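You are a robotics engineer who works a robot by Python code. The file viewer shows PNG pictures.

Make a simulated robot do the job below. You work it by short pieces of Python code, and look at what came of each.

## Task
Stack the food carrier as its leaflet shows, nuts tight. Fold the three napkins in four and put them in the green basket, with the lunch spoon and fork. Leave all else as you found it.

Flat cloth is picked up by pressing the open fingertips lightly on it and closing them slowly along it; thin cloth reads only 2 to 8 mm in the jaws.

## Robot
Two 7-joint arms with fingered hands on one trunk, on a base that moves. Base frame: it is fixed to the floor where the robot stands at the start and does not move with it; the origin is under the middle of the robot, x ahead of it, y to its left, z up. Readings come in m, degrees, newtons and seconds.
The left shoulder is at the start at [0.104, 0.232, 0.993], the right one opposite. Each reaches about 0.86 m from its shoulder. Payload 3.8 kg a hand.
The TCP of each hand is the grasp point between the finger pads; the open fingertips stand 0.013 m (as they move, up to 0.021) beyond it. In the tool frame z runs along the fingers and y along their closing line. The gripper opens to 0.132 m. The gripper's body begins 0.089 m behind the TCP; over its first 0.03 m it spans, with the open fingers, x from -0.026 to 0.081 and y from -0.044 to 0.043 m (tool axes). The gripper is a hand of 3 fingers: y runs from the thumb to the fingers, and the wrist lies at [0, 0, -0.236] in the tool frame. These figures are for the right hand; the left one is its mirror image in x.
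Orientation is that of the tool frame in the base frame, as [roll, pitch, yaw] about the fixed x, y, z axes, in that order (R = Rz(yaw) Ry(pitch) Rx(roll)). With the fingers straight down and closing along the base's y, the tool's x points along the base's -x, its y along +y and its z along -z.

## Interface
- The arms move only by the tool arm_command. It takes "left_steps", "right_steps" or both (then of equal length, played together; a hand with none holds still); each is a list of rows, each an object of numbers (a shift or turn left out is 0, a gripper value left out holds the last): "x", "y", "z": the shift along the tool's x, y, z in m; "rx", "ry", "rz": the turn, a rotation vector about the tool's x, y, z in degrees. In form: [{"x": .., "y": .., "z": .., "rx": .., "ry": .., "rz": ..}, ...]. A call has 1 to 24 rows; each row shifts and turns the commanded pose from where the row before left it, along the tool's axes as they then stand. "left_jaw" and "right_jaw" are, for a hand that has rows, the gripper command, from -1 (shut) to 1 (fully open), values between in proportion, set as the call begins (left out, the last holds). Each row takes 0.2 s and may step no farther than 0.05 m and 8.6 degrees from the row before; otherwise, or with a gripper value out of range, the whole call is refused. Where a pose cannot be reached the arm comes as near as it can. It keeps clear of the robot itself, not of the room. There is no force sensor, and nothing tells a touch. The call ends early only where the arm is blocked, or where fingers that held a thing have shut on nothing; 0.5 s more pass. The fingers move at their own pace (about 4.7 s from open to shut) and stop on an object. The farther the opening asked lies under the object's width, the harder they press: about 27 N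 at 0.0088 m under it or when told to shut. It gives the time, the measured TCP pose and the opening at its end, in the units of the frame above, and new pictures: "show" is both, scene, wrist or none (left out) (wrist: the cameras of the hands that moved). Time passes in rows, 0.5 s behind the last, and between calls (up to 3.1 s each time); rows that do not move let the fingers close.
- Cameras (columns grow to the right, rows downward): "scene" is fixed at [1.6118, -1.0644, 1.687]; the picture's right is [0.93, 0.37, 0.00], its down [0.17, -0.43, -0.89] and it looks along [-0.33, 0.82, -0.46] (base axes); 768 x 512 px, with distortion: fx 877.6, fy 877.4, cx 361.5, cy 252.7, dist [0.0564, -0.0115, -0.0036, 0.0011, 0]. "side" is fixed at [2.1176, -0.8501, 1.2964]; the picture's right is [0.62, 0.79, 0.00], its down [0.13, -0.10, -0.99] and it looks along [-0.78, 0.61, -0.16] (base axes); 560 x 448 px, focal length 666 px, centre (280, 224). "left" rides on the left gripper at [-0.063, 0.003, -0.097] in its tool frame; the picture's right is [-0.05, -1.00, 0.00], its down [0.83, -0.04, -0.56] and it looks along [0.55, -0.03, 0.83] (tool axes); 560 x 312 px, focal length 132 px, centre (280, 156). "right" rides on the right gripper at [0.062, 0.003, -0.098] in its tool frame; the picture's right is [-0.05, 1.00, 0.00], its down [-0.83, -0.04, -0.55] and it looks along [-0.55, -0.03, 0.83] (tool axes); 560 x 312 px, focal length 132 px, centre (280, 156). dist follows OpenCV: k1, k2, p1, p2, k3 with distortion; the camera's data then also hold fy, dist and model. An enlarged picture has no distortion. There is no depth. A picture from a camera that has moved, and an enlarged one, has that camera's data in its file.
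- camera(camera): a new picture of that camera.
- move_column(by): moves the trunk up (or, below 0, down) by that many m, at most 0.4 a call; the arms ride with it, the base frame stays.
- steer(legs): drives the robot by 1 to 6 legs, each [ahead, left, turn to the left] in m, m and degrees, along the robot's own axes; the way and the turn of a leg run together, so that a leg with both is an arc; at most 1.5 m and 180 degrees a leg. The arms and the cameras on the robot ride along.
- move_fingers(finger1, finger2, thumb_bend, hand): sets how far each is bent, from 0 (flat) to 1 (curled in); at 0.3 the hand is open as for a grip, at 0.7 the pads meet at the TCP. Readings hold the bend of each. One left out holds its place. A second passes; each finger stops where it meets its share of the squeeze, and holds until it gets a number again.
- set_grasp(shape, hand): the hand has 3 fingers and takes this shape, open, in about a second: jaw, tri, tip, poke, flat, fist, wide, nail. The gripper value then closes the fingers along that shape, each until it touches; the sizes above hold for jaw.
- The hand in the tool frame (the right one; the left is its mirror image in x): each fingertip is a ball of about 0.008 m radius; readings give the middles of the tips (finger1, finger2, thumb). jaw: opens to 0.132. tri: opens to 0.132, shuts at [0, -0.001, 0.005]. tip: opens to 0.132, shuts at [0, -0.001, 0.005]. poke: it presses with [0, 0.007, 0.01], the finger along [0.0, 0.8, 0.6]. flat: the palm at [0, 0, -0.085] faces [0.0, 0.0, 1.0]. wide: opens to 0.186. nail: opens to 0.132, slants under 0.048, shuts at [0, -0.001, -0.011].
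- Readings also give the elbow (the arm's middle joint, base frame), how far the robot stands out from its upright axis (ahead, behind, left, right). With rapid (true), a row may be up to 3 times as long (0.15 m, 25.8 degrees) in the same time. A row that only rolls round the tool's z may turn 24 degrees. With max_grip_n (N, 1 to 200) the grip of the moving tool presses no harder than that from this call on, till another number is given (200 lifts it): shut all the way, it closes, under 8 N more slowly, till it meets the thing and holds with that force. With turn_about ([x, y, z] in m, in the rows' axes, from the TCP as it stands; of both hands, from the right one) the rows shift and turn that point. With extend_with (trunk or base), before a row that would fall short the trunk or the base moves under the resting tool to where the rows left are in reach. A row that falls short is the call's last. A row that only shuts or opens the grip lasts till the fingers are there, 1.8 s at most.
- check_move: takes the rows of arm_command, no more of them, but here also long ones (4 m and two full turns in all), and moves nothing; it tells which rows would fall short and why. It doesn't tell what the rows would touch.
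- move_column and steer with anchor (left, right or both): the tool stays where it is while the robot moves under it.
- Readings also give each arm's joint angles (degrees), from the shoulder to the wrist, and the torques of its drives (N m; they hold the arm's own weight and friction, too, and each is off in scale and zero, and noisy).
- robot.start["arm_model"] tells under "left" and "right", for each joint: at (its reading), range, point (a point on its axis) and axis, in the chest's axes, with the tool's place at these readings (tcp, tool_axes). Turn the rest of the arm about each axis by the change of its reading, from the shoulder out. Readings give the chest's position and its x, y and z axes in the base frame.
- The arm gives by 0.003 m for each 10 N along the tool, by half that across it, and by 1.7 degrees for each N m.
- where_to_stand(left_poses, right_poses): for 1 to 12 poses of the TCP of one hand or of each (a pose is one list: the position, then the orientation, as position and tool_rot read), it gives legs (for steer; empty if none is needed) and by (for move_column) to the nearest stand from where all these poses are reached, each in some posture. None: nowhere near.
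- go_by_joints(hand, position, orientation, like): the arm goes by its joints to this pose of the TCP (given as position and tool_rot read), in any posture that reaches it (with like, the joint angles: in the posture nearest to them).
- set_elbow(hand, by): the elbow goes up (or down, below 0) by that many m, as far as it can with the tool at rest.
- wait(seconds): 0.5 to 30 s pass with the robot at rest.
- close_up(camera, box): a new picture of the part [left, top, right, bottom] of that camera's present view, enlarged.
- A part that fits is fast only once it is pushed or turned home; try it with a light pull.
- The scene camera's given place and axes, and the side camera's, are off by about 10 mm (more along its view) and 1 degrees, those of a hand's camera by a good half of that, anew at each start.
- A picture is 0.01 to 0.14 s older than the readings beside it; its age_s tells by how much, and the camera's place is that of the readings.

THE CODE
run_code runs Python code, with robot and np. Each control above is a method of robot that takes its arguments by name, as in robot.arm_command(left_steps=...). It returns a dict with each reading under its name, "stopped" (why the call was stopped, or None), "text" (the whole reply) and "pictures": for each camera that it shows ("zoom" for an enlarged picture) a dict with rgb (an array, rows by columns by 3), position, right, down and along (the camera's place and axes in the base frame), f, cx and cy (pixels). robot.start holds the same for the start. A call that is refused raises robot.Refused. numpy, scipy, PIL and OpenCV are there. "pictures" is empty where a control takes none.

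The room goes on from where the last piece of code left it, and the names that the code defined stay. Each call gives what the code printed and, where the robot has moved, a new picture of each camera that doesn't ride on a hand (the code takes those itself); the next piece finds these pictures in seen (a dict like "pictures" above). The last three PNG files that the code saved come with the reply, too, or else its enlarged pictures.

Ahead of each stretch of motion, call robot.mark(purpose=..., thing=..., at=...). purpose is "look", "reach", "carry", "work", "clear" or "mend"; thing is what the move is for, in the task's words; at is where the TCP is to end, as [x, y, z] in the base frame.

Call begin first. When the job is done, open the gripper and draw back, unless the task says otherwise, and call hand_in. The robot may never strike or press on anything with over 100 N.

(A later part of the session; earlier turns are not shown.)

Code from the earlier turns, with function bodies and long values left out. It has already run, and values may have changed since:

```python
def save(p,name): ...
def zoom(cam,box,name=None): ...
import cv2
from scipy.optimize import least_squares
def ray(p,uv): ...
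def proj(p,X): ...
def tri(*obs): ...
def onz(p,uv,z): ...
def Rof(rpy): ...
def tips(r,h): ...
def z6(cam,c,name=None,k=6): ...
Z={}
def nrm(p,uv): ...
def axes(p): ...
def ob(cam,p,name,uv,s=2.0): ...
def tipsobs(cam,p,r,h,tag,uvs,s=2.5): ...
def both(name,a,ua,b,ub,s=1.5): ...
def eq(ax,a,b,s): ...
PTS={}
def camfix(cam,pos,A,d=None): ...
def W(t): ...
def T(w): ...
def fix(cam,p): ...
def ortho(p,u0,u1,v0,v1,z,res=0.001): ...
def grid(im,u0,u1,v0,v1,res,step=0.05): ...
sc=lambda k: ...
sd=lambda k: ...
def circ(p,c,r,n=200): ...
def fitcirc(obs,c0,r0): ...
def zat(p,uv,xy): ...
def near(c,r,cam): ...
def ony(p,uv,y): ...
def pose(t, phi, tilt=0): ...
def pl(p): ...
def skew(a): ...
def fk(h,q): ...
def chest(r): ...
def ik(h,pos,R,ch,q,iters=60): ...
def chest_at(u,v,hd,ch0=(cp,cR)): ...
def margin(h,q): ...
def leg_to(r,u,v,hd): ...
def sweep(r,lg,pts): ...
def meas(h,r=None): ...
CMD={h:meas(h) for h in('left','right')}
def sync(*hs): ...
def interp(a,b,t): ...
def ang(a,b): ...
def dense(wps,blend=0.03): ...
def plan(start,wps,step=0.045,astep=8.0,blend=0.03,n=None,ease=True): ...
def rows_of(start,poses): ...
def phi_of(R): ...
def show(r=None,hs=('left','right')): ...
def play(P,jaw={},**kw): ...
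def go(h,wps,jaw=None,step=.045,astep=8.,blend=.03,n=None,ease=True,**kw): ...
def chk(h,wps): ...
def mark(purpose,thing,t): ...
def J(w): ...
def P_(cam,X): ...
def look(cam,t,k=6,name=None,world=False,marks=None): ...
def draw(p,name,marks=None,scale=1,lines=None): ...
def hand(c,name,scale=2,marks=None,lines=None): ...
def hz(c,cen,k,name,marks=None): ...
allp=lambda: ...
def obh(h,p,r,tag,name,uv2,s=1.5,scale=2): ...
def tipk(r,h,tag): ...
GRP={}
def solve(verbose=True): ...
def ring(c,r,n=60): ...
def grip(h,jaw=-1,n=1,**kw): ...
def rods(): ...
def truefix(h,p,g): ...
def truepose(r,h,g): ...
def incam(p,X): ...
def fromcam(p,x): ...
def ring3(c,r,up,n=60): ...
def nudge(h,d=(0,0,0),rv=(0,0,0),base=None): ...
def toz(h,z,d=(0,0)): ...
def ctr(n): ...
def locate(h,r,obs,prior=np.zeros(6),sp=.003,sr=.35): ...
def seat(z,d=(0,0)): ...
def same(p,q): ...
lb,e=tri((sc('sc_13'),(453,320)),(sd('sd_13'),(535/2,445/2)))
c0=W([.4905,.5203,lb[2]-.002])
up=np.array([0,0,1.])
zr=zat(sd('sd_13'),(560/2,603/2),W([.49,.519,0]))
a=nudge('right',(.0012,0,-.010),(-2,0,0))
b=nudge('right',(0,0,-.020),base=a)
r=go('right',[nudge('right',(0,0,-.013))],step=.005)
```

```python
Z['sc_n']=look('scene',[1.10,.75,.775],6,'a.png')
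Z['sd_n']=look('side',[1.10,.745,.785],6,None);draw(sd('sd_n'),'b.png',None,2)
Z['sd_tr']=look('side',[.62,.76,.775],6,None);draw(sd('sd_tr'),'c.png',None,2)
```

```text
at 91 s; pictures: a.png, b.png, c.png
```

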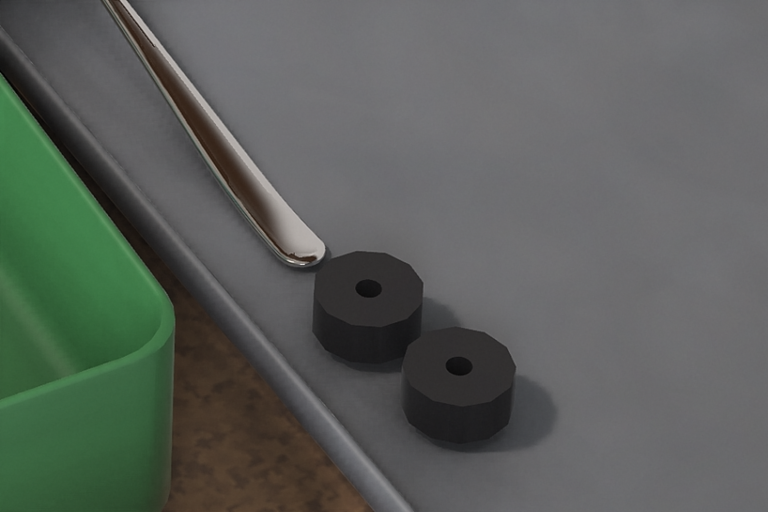

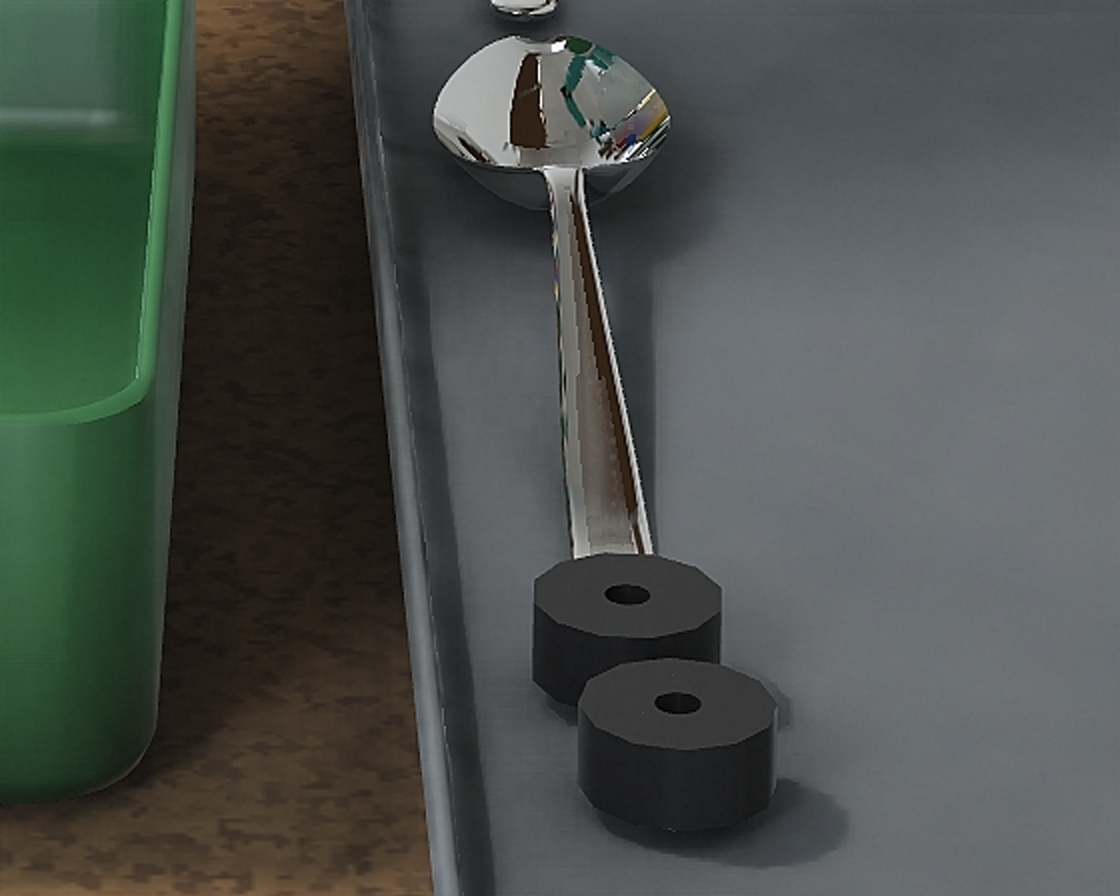

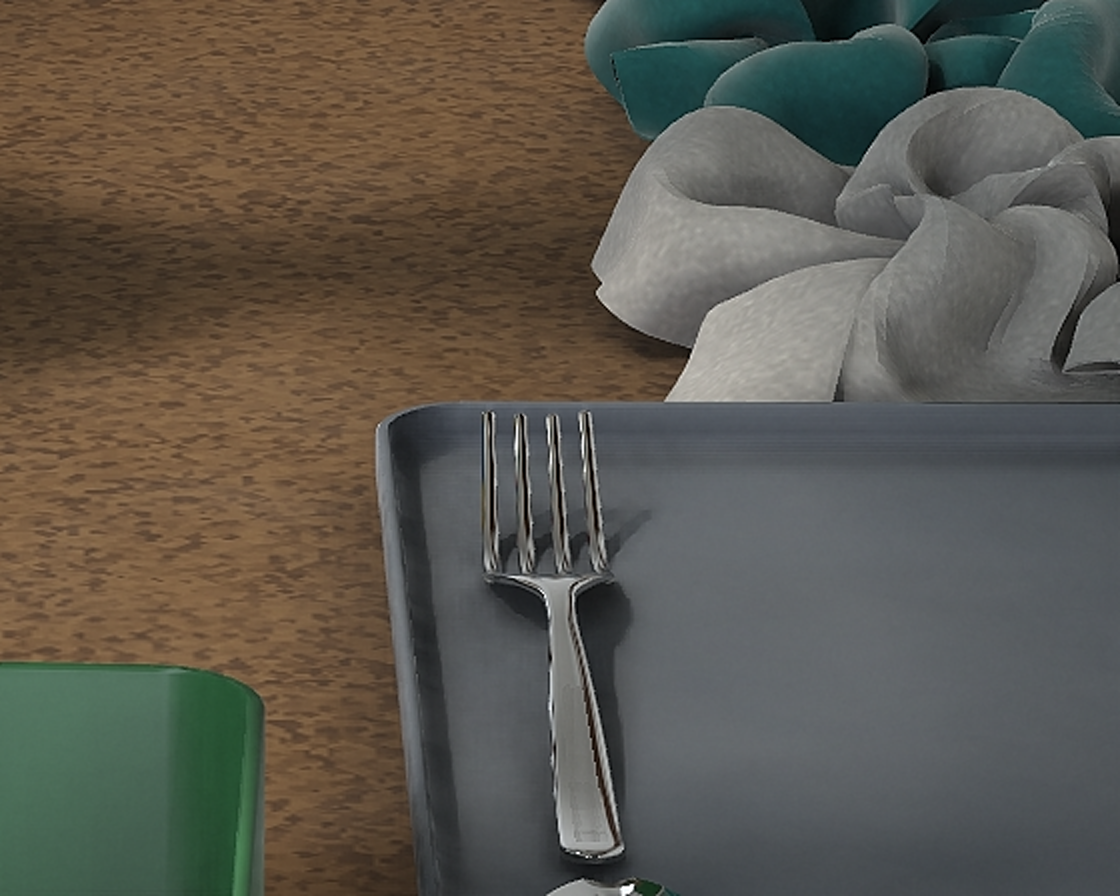

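```python
mark('clear','lid',[.492,.516,1.03])
n2=T(PTS['nut2']);print(n2,T(PTS['nut1']))
wps=[pose([.492,.516,1.032],269),pose([.66,.57,1.025],228),pose([1.09,.73,.868],122),pose([n2[0]-.006,n2[1]+.0,.845],115),pose([n2[0]-.006,n2[1]-.001,.808],115)]
print(chk('right',wps))
PL=plan(CMD['right'],wps,step=.048,astep=8.4,blend=[.012,.05,.03,.015]);print(len(PL))
r=play({'right':[CMD['right']]*3+PL[:2]},{'right':J(.037)})
mark('reach','first nut',[n2[0],n2[1],.783])
r=play({'right':PL[2:]});r16=r;print(r['right_fingertips'])
Z['n1']=hz('right',(285,150),2.5,'a.png',allp())
Z['sc_16']=look('scene',[1.11,.76,.80],6,'b.png',marks=tips(r,'right'))
Z['sd_16']=look('side',[1.11,.76,.81],6,None);draw(sd('sd_16'),'c.png',tips(r,'right'),2)
```

```text
[1.1174 0.7605 0.7832] [1.0834 0.7557 0.7832]
every row is in reach
right fingertips at the last pose, as now bent (base frame): [[1.333, -0.098, 0.804], [1.356, -0.103, 0.805], [1.339, -0.122, 0.806]]
21
t 93.1 stopped None
  right T [0.52   0.526  1.0316] phi 262.2 z [-0.004  0.006 -1.   ] w 0.0362 err [0.0005 0.0011 0.0007] 0.4 q [ 153.   44.  -74.   83.  120. -106.  -60.] elb [0.789 0.609 1.169]
t 97.3 stopped None
  right T [1.1116 0.7601 0.8083] phi 115.0 z [-0.003 -0.001 -1.   ] w 0.0362 err [0.0001 0.0006 0.0003] 0.2 q [ 130.  136. -100.  100.  100.  -89.    0.] elb [1.214 0.479 1.044]
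[[0.0119, 0.0256, 0.0051], [-0.0122, 0.0266, 0.0047], [-0.0003, -0.0265, 0.0039]]
at 97 s; pictures: scene, side, a.png, b.png, c.png
```

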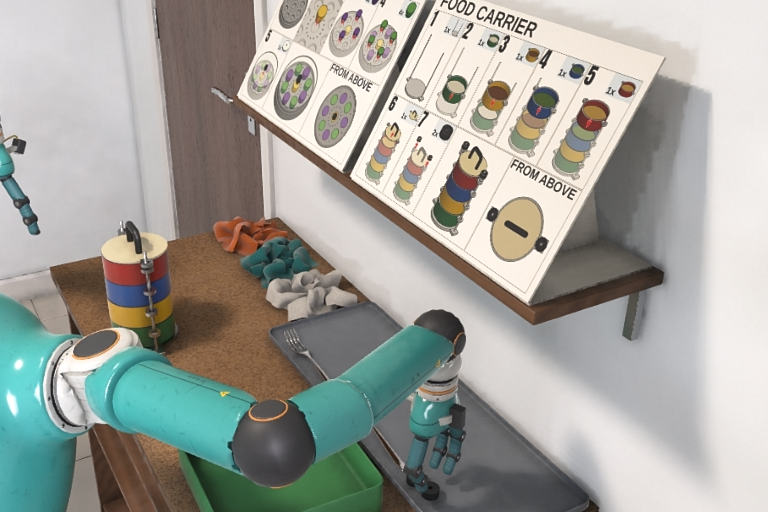

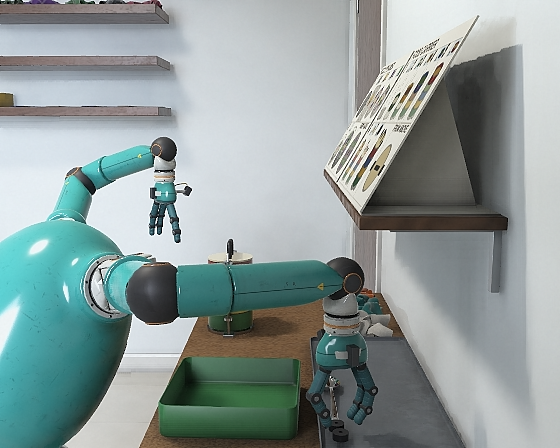

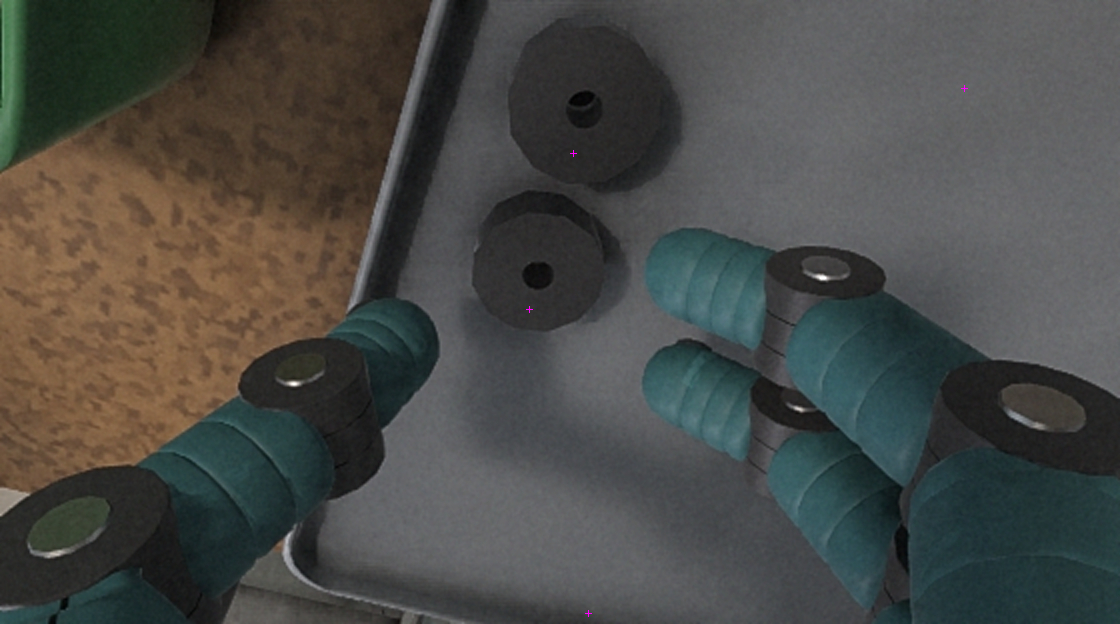

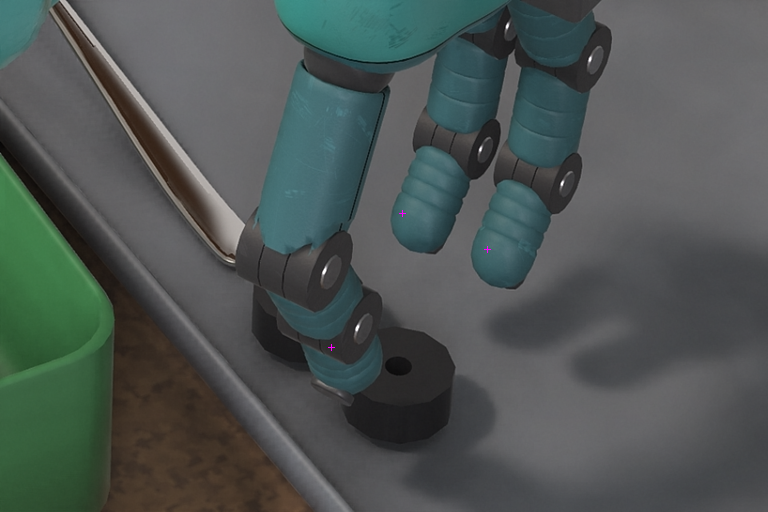

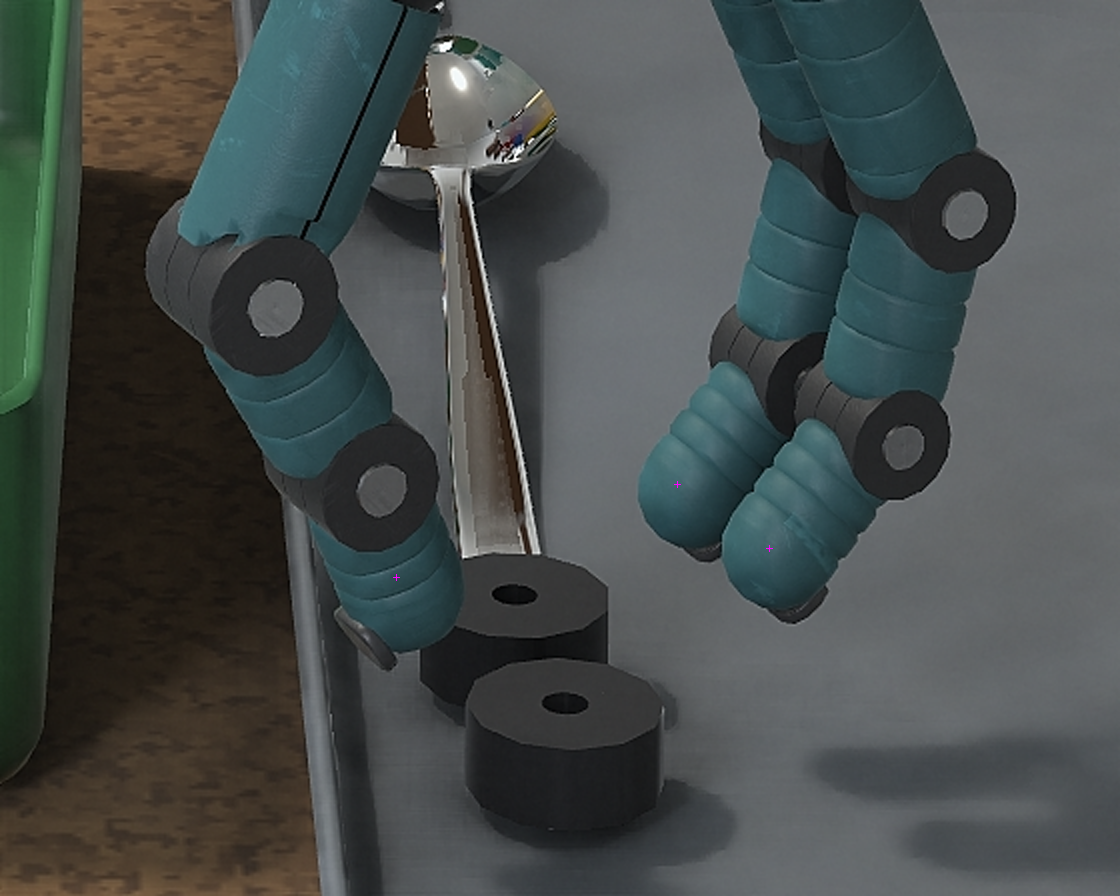

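```python
def locate2(h,r,obs,fobs,prior=np.zeros(6),sp=.004,sr=.35):
    c=np.array(r[h+'_position']);TP=tips(r,h)
    def res(G):
        out=[];R=cv2.Rodrigues(G[3:])[0]
        for p,X,uv in obs:
            X=PTS[X] if isinstance(X,str) else X
            out+=list((proj(truefix(h,p,(G,c)),X)[0]-np.array(uv)/2)/1.0)
        for p,i,uv in fobs: out+=list((proj(p,c+R@(TP[i]-c)+G[:3])[0]-np.array(uv))/2.5)
        return np.r_[out,(G-prior)[:3]/sp,(G-prior)[3:]/np.radians(sr)]
    s=least_squares(res,prior.copy(),x_scale=.001);print('offset',T(s.x[:3]),np.degrees(T(s.x[3:])).round(2),'res',s.fun[:-6].round(1));return s.x,c
a,b=sc('sc_16'),sd('sd_16')
G16=locate2('right',r16,[(Z['n1'],'nut2',(538,275)),(Z['n1'],'nut1',(584,109))],[(a,0,(421,223)),(a,1,(503,258)),(a,2,(348,360)),(b,0,(346,246)),(b,1,(388.5,278)),(b,2,(201.5,295))])
p_,R_=meas('right',r16);p_=p_+G16[0][:3]
for n,ua,ub in [('th k2',(363,328),(381,490)),('th k1',(331,271),(275,308)),('f2 k2',(568,183),(903,446)),('f2 k1',(595,59),(965,215))]:
    X,e=tri((a,ua),(b,np.array(ub)/2));print(n,R_.T@(X-p_),e)
print(b['f'],np.linalg.norm(b['position']-p_))
```

```text
offset [0.0072 0.0007 0.0019] [ 0.21 -0.   -0.04] res [ 0.2 -0.   0.1  0.8 -0.1 -0.   1.5  0.5  0.6 -0.6 -1.3  0.1  0.3  0.3  0.1 -0.5]
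th k2 [-0.008  -0.0343 -0.0152] [0.0001, 0.0001]
th k1 [-0.0082 -0.051  -0.0448] [0.0002, 0.0002]
f2 k2 [-0.0191  0.0424 -0.012 ] [0.0001, 0.0001]
f2 k1 [-0.0188  0.0518 -0.0443] [0.0001, 0.0001]
3997.2 1.1711101943482003
at 97 s; pictures: none, as the robot has not moved
```

```python
off=T(G16[0][:3]);t=n2-off
yv=np.array([np.cos(np.radians(115)),np.sin(np.radians(115)),0]);t=t-0.0005*yv-[0,.0005,0]
r=go('right',[pose([t[0],t[1],.798],115),pose([t[0],t[1],.7817],115)],jaw=J(.0338),step=.01,blend=.005)
r=grip('right');r17=r;print(r['right_fingertips'])
Z['n2']=hz('right',(285,160),3.5,'a.png')
Z['sd_17']=look('side',[1.11,.76,.79],6,None);draw(sd('sd_17'),'c.png',None,2)
```

```text
t 98.4 stopped None
  right T [1.1103 0.7604 0.7822] phi 115.0 z [-0.004  0.    -1.   ] w 0.0335 err [-0.0001  0.0016  0.0005] 0.2 q [ 131.  136. -105.  101.   99.  -85.    1.] elb [1.213 0.48  1.04 ]
t 99.7 stopped None
  right T [1.1106 0.7602 0.7823] phi 115.0 z [-0.004  0.    -1.   ] w 0.0173 err [0.0002 0.0013 0.0006] 0.2 q [ 131.  136. -105.  101.   99.  -85.    1.] elb [1.213 0.48  1.04 ]
[[0.012, 0.0176, 0.0059], [-0.0117, 0.0165, 0.0058], [0.0002, -0.016, 0.0034]]
at 100 s; pictures: scene, side, a.png, c.png
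```

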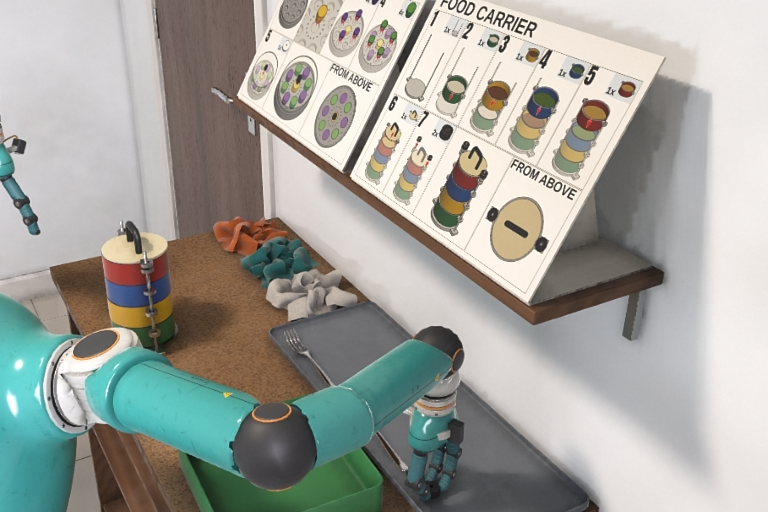

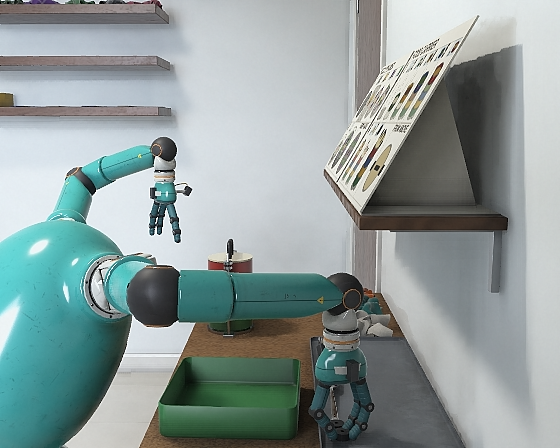

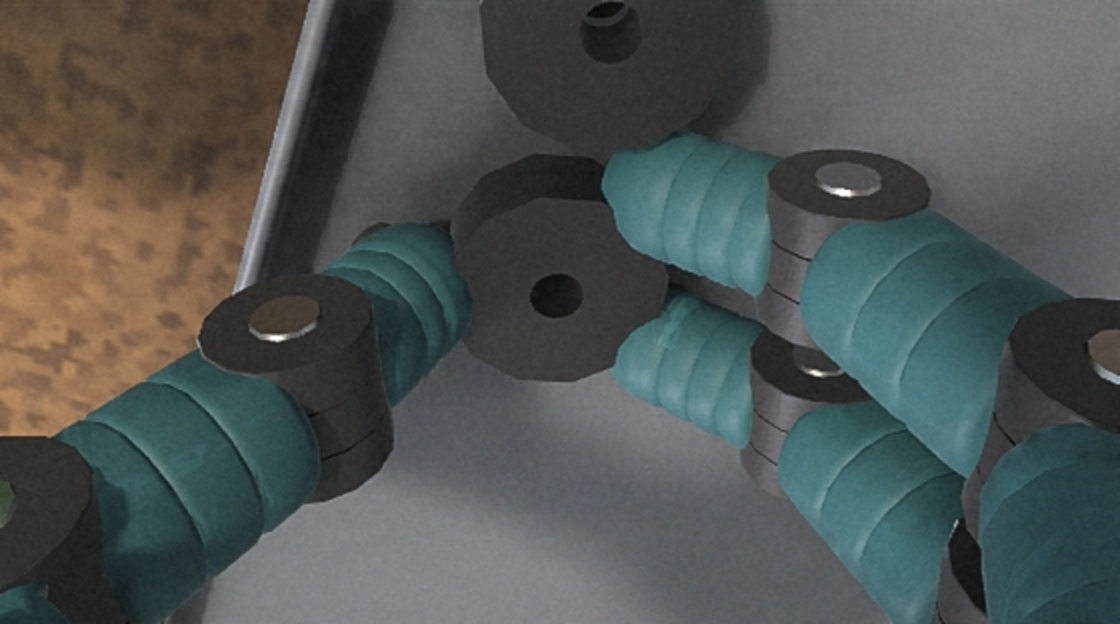

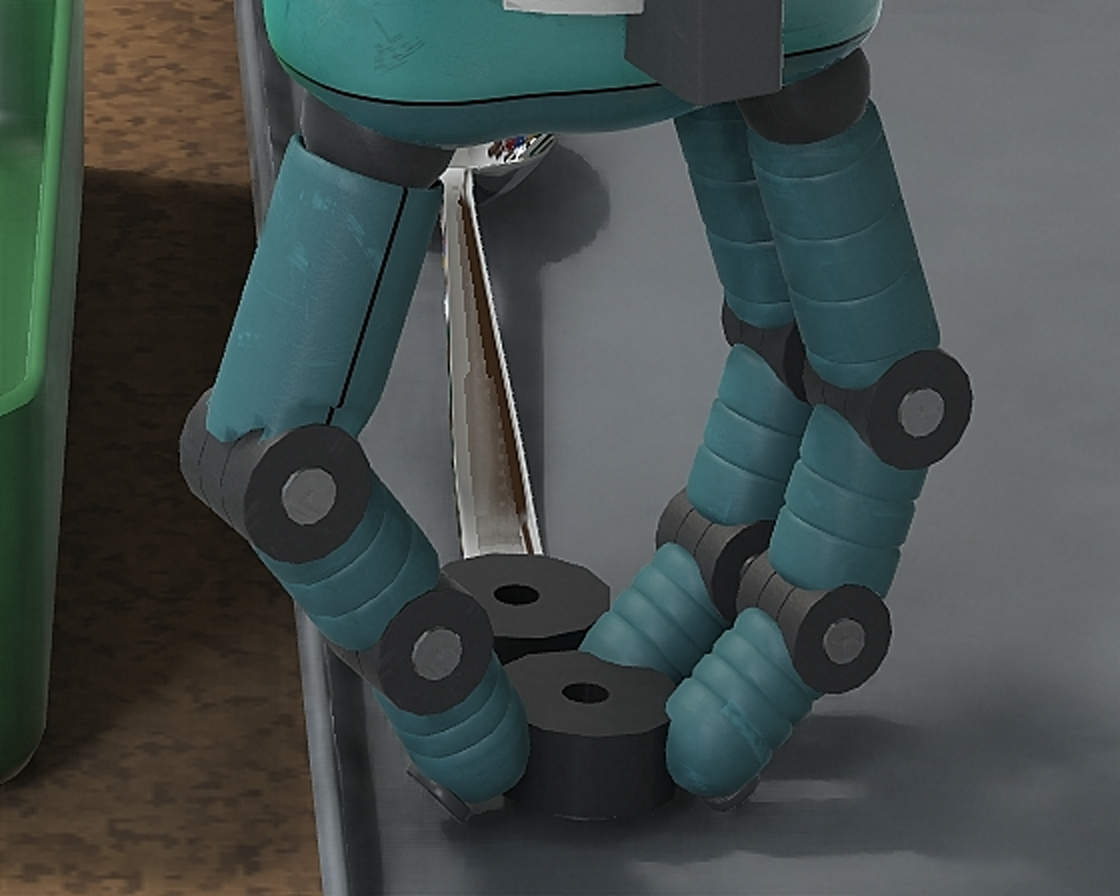

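```python
pn=truefix('right',Z['n2'],(G16[0],np.array(r17['right_position'])))
X,e=tri((pn,(278,147.5)),(sd('sd_17'),(292.5,346)));p_,R_=meas('right',r17);NT=R_.T@(X-p_-G16[0][:3]);print(T(X),e,NT)
RB=T(PTS['rodB_top']);RA=T(PTS['rodA_top'])
offB=np.array([-.0022,.003,.0005])
def nutpose(c,z,phi,nt=None):
    p,R=pose([c[0],c[1],z],phi);nt=NT if nt is None else nt
    return p-R@np.array([nt[0],nt[1],0]),R
tb=RB-offB
mark('carry','first nut',[tb[0],tb[1],.99])
wps=[nudge('right',(0,.006,.075)),pose([1.07,.725,.872],128),pose([.70,.56,1.012],250),nutpose(tb,1.014,285),nutpose(tb,1.0,285)]
print(chk('right',wps))
r=go('right',wps,step=.046,astep=8.4,blend=[.015,.03,.04,.007]);r18=r
Z['n3']=hz('right',(285,160),3.5,'a.png',rods())
Z['sc_18']=look('scene',[.56,.52,.99],6,'b.png',marks=rods())
Z['sd_18']=look('side',[.56,.52,.99],6,None);draw(sd('sd_18'),'c.png',rods(),2)
```

```text
[1.1162 0.7633 0.7842] [0.0002, 0.0002] [0.0004 0.003  0.    ]
every row is in reach
right fingertips at the last pose, as now bent (base frame): [[0.769, 0.029, 0.995], [0.747, 0.039, 0.995], [0.771, 0.064, 0.997]]
t 104.7 stopped None
  right T [0.5613 0.5214 0.9999] phi 284.9 z [ 0.001  0.004 -1.   ] w 0.0175 err [-0.0008  0.0018 -0.0001] 0.2 q [ 146.   50.  -67.   97.  118. -107.  -75.] elb [0.817 0.64  1.138]
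at 105 s; pictures: scene, side, a.png, b.png, c.png
```

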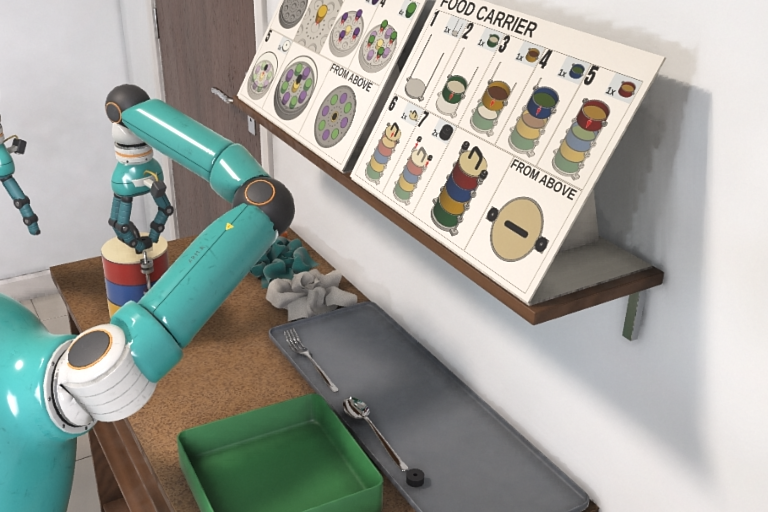

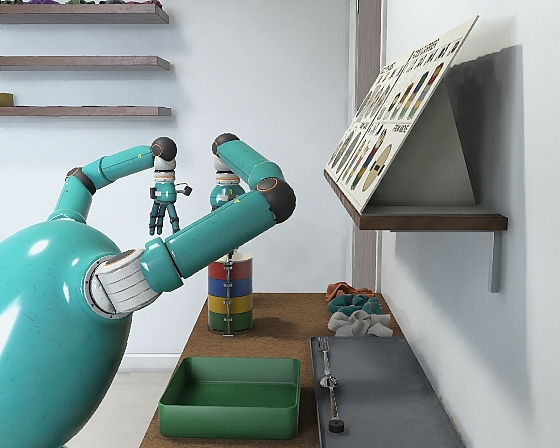

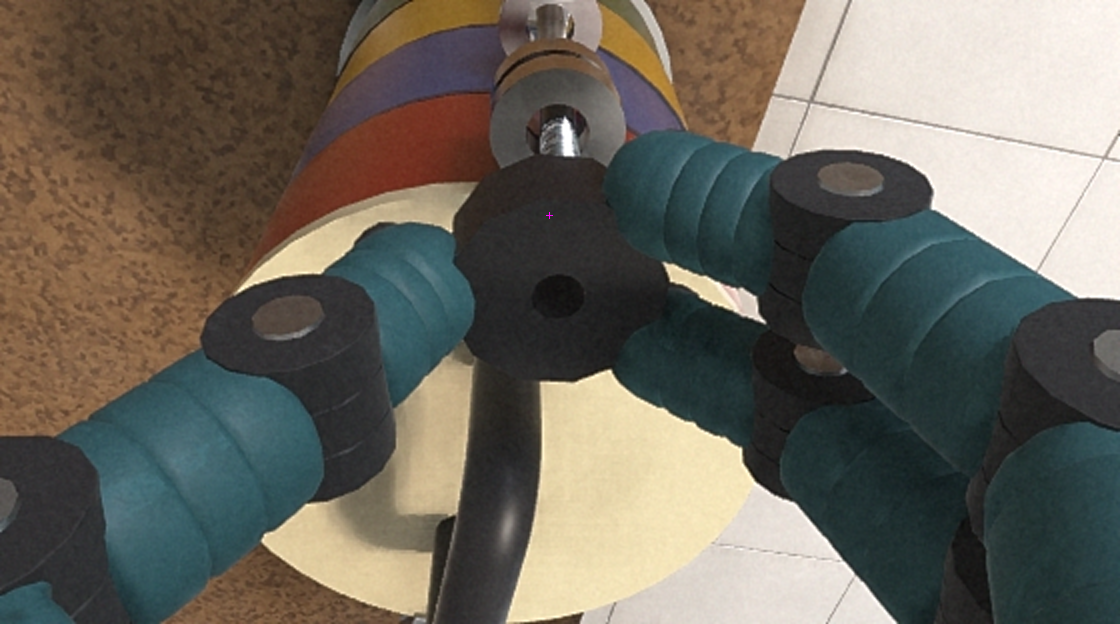

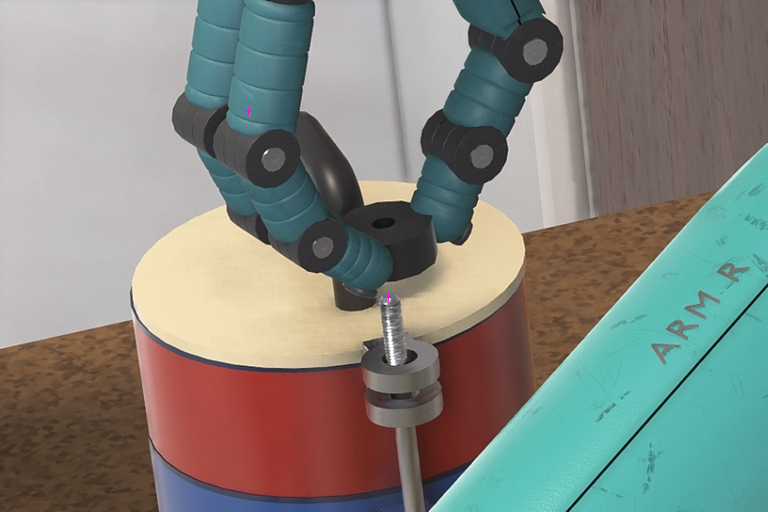

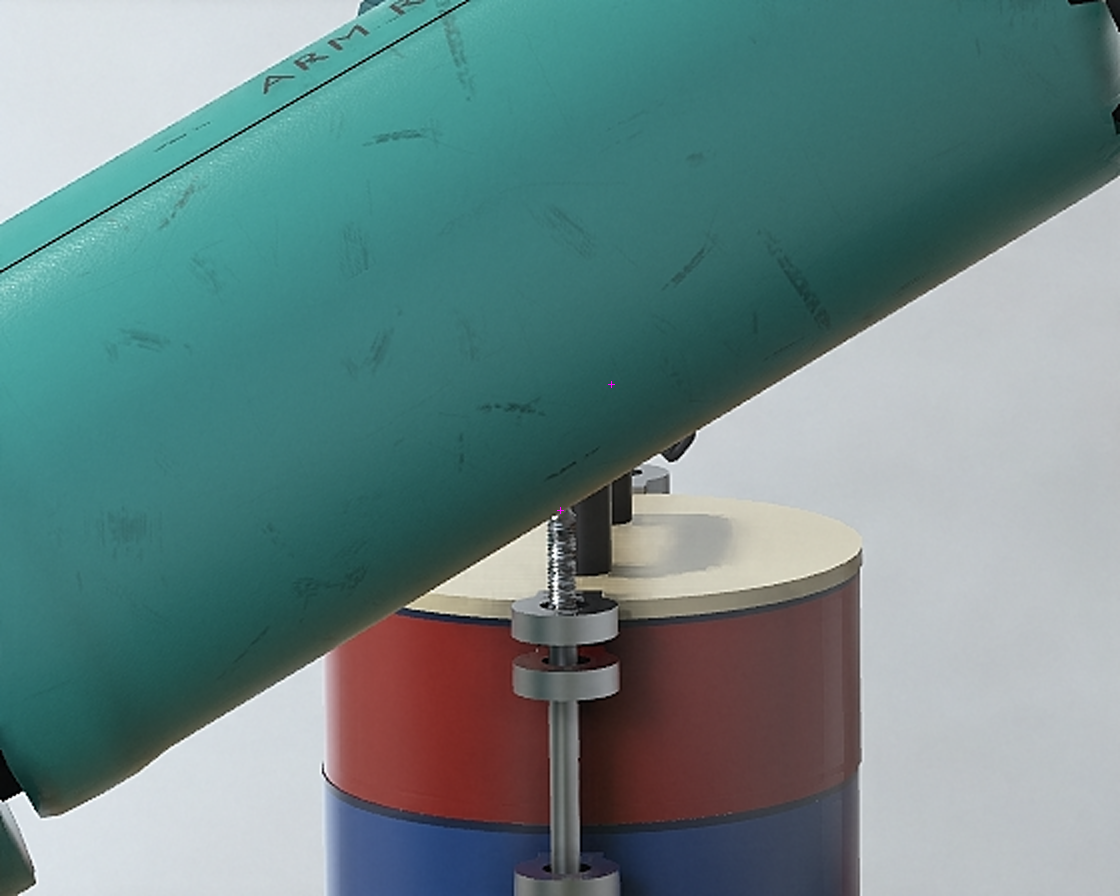

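```python
def nutoff(r,hobs,fobs,prior,nt):
    c,R0=meas('right',r)
    def res(G):
        out=[];R=cv2.Rodrigues(G[3:])[0]
        for p,X,uv,s in hobs: out+=list((proj(truefix('right',p,(G,c)),X)[0]-np.array(uv)/2)/s)
        for p,uv in fobs: out+=list((proj(p,c+R@R0@nt+G[:3])[0]-np.array(uv))/1.0)
        return np.r_[out,(G-prior)[:3]/.003,(G-prior)[3:]/np.radians(.3)]
    s=least_squares(res,prior.copy(),x_scale=.001);G=s.x;print('offset',T(G[:3]),np.degrees(T(G[3:])).round(2),'res',s.fun[:-6].round(1))
    return T(c+cv2.Rodrigues(G[3:])[0]@R0@nt+G[:3]),G
pc=fix('right',Z['n3']);p_,R_=meas('right',r18)
o,d=ray(pc,(279,148));o=R_.T@(o-p_);d=R_.T@d;NT=o+d*(0.0-o[2])/d[2];print(NT)
lugB=W([RB[0],RB[1],zat(sc('sc_18'),(399,357),PTS['rodB_top'])]);print(T(lugB))
X,G18=nutoff(r18,[(Z['n3'],lugB,(558,126),1.5)],[(sc('sc_18'),(385,222))],GRP['t4_right'],NT);print(X,RB,X-RB)
```

```text
[0.0001 0.0023 0.    ]
[0.5611 0.5198 0.9572]
offset [-0.0045  0.0026 -0.0003] [-0.41  0.28 -0.38] res [ 2.7  2.1 -1.9 -0.4]
[0.5575 0.5218 0.9996] [0.5611 0.5198 0.9772] [-0.0036  0.002   0.0223]
at 105 s; pictures: none, as the robot has not moved
```

```python
r=go('right',[nudge('right',(.0034,-.002,-.0048))],n=2);r19=r
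Z['n4']=hz('right',(285,140),5,'a.png',rods())
Z['sc_19']=look('scene',[.56,.52,.985],12,'b.png',marks=rods())
Z['sd_19']=look('side',[.56,.52,.985],12,None);draw(sd('sd_19'),'c.png',rods(),2)
```

```text
t 105.4 stopped None
  right T [0.5651 0.5189 0.9949] phi 284.7 z [-0.003  0.005 -1.   ] w 0.0175 err [-0.0004  0.0014 -0.0003] 0.4 q [ 145.   51.  -67.   99.  118. -106.  -74.] elb [0.821 0.642 1.136]
at 105 s; pictures: scene, side, a.png, b.png, c.png
```

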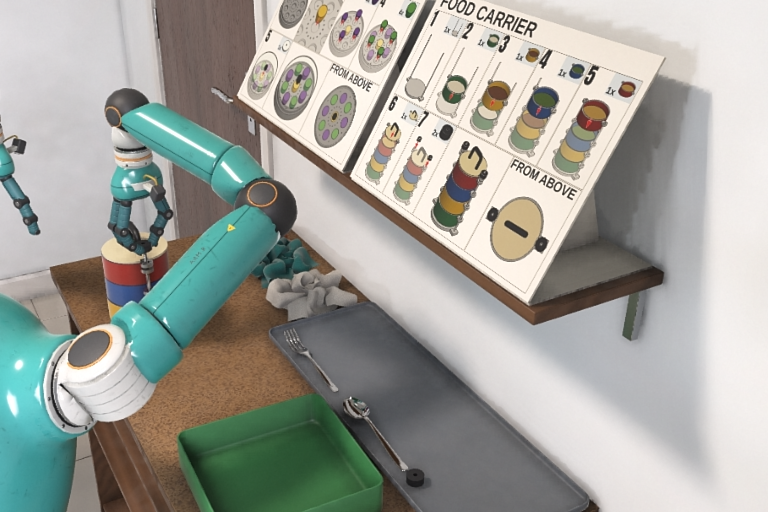

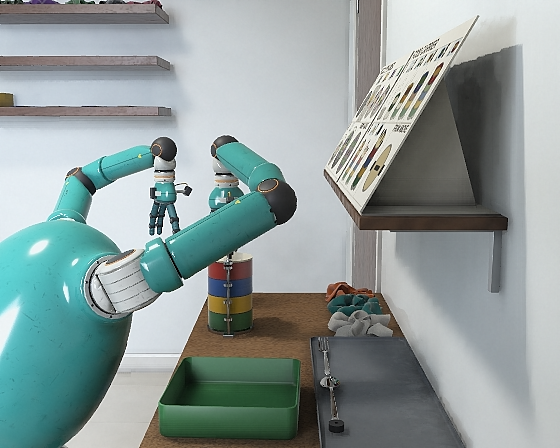

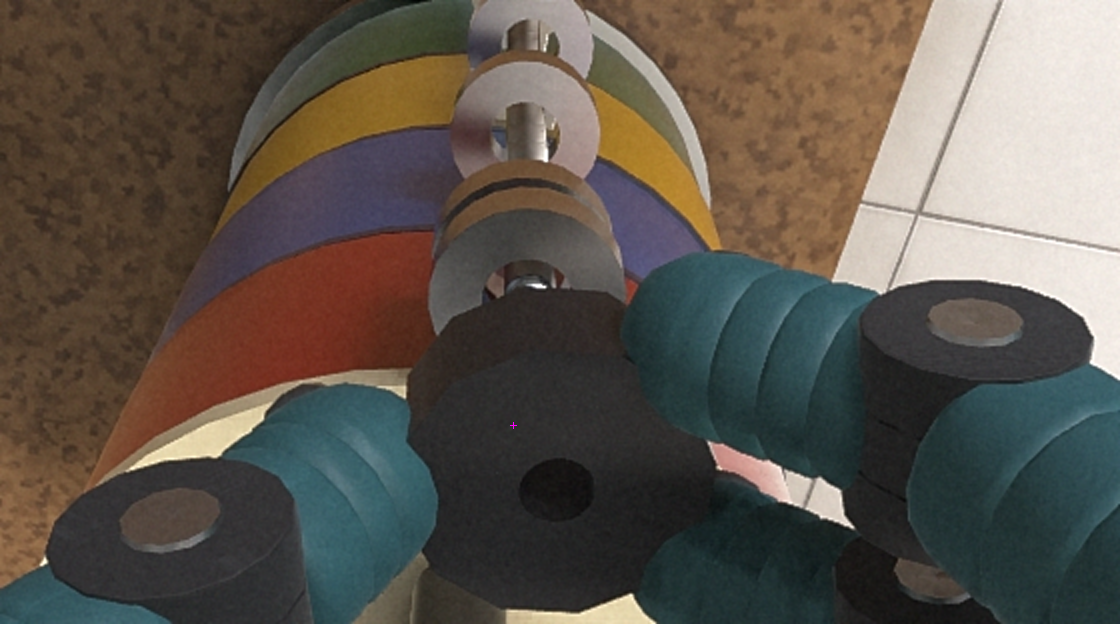

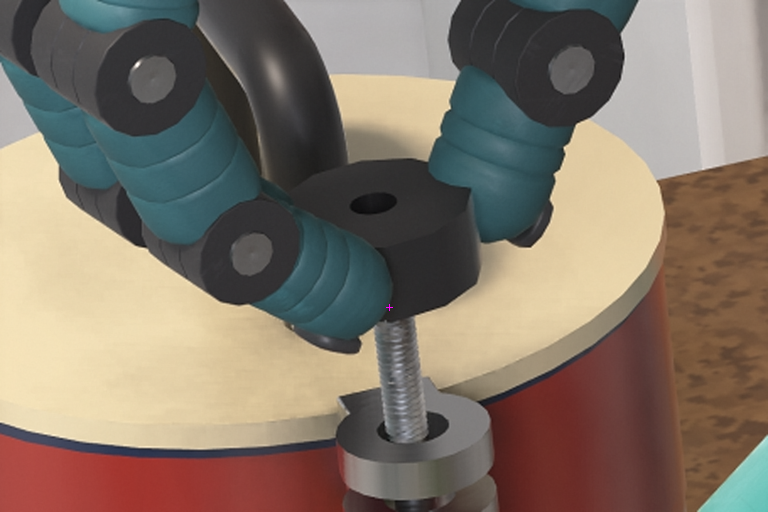

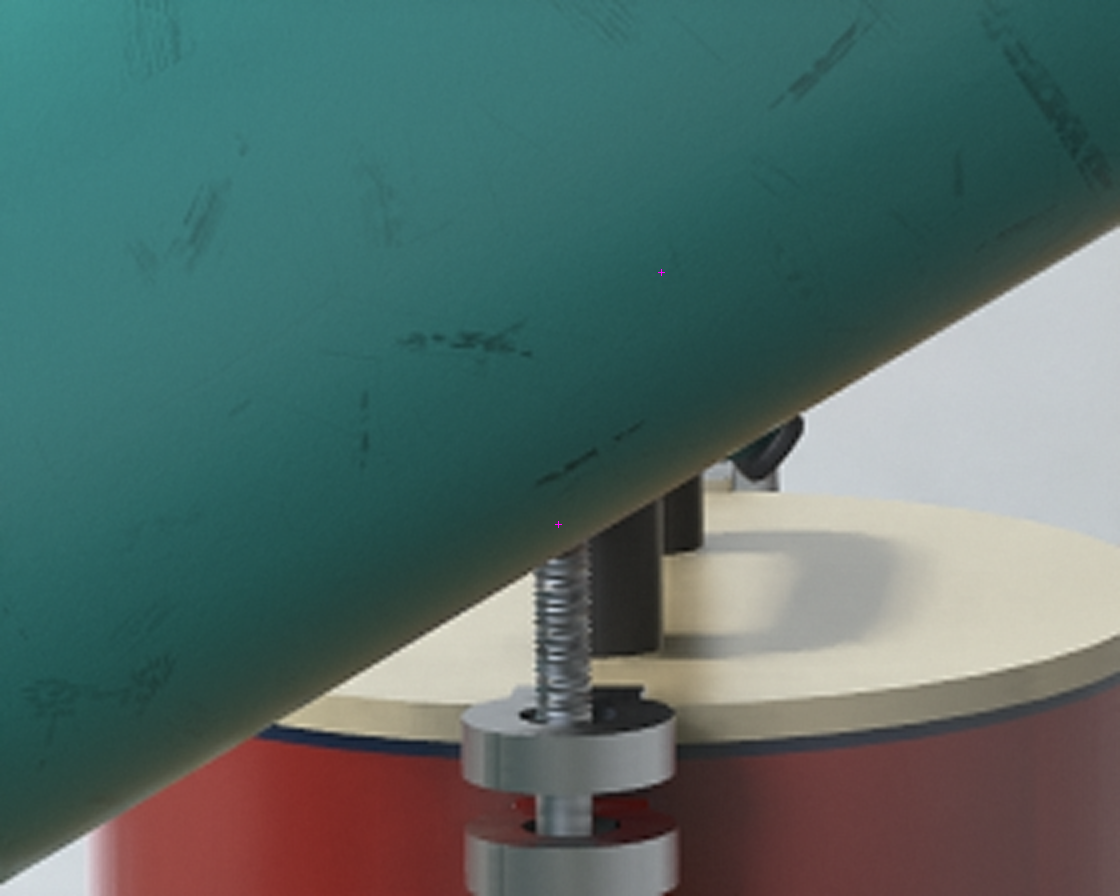

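```python
LUGB,e=tri((sc('sc_19'),(413,428)),(sd('sd_19'),(570/2,714/2)));print(T(LUGB),e)
RBn,e=tri((sc('sc_19'),(407,430)),(sd('sd_19'),(564/2,717/2)));print('rod at lug',T(RBn),e)
X,G19=nutoff(r19,[(Z['n4'],LUGB,(525,297),1.5)],[(sc('sc_19'),(374,203))],GRP['t4_right'],NT);print(X,X-RB)
X,G=nutoff(r18,[(Z['n3'],LUGB,(558,129),1.5)],[(sc('sc_18'),(385,222))],GRP['t4_right'],NT);print(X,X-RB)
pt=truefix('right',Z['n4'],(G19,np.array(r19['right_position'])))
draw(pt,'a.png',scale=2,lines=[ring(LUGB,.0115),ring(LUGB,.005),np.array([PTS['rodB_bot'],PTS['rodB_top']+[0,0,.018]])],marks=[PTS['rodB_top']+[0,0,.0178]])
draw(sc('sc_19'),'b.png',lines=[ring(LUGB,.0115),np.array([PTS['rodB_thr'],PTS['rodB_top']+[0,0,.018]])],marks=[PTS['rodB_top']+[0,0,.0178]])
```

```text
[0.5619 0.5209 0.9573] [0.0, 0.0]
rod at lug [0.5612 0.5202 0.9569] [0.0, 0.0]
offset [-0.0035  0.0023 -0.    ] [-0.24  0.21 -0.32] res [ 1.3  0.9 -0.6 -0.1]
[0.5623 0.519  0.9949] [ 0.0013 -0.0008  0.0176]
offset [-0.0037  0.0027 -0.0001] [-0.15  0.18 -0.35] res [ 1.   0.8 -0.7 -0.2]
[0.5583 0.5219 0.9998] [-0.0028  0.0021  0.0226]
at 105 s; pictures: a.png, b.png
```

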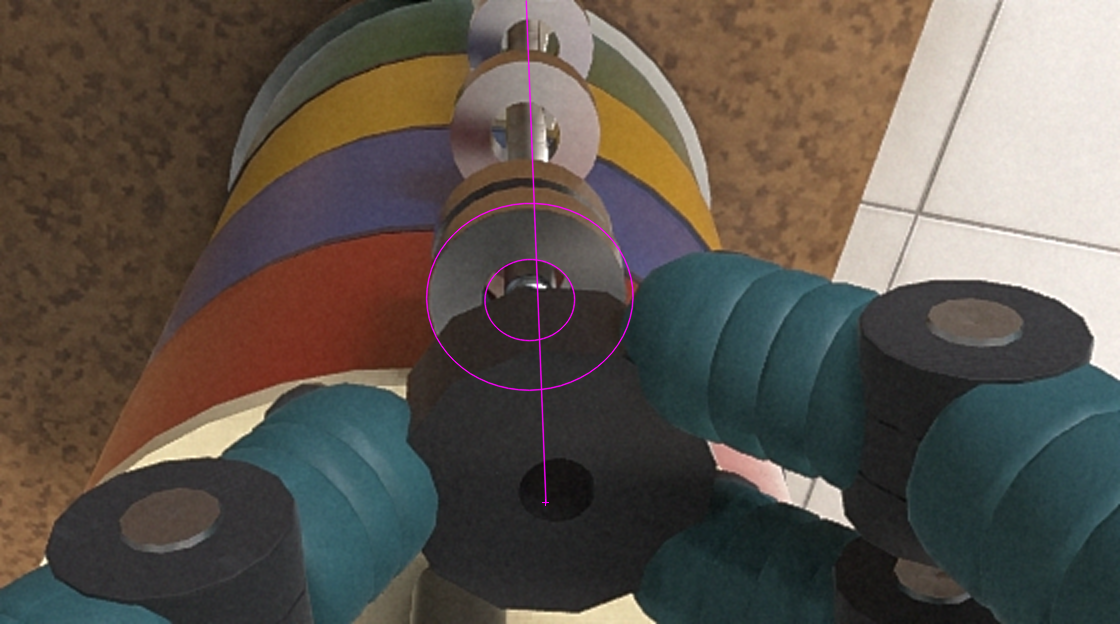

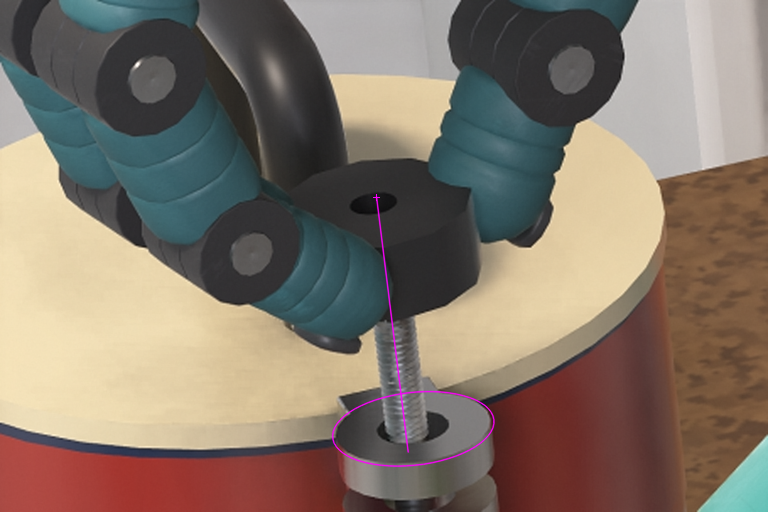

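```python
a=nudge('right',(-.0011,.0012,-.0008));b=nudge('right',(0,0,-.002),base=a);c_=nudge('right',(0,0,-.0017),base=b)
r=play({'right':[a,b,c_]});r20=r;print(r['right_joint torques'],r19['right_joint torques'])
Z['n5']=hz('right',(285,140),5,'a.png')
Z['sc_20']=look('scene',[.56,.52,.985],12,'b.png')
```

```text
t 106.4 stopped None
  right T [0.5638 0.5204 0.9914] phi 284.7 z [-0.003  0.005 -1.   ] w 0.0175 err [-0.0006  0.0017  0.0007] 0.4 q [ 145.   51.  -67.   99.  118. -106.  -74.] elb [0.82  0.643 1.133]
[16.88, 3.57, 5.73, -2.64, 0.05, -0.11, -0.1] [17.25, 3.33, 5.92, -3.09, -0.03, 0.08, -0.04]
at 106 s; pictures: scene, side, a.png, b.png
```

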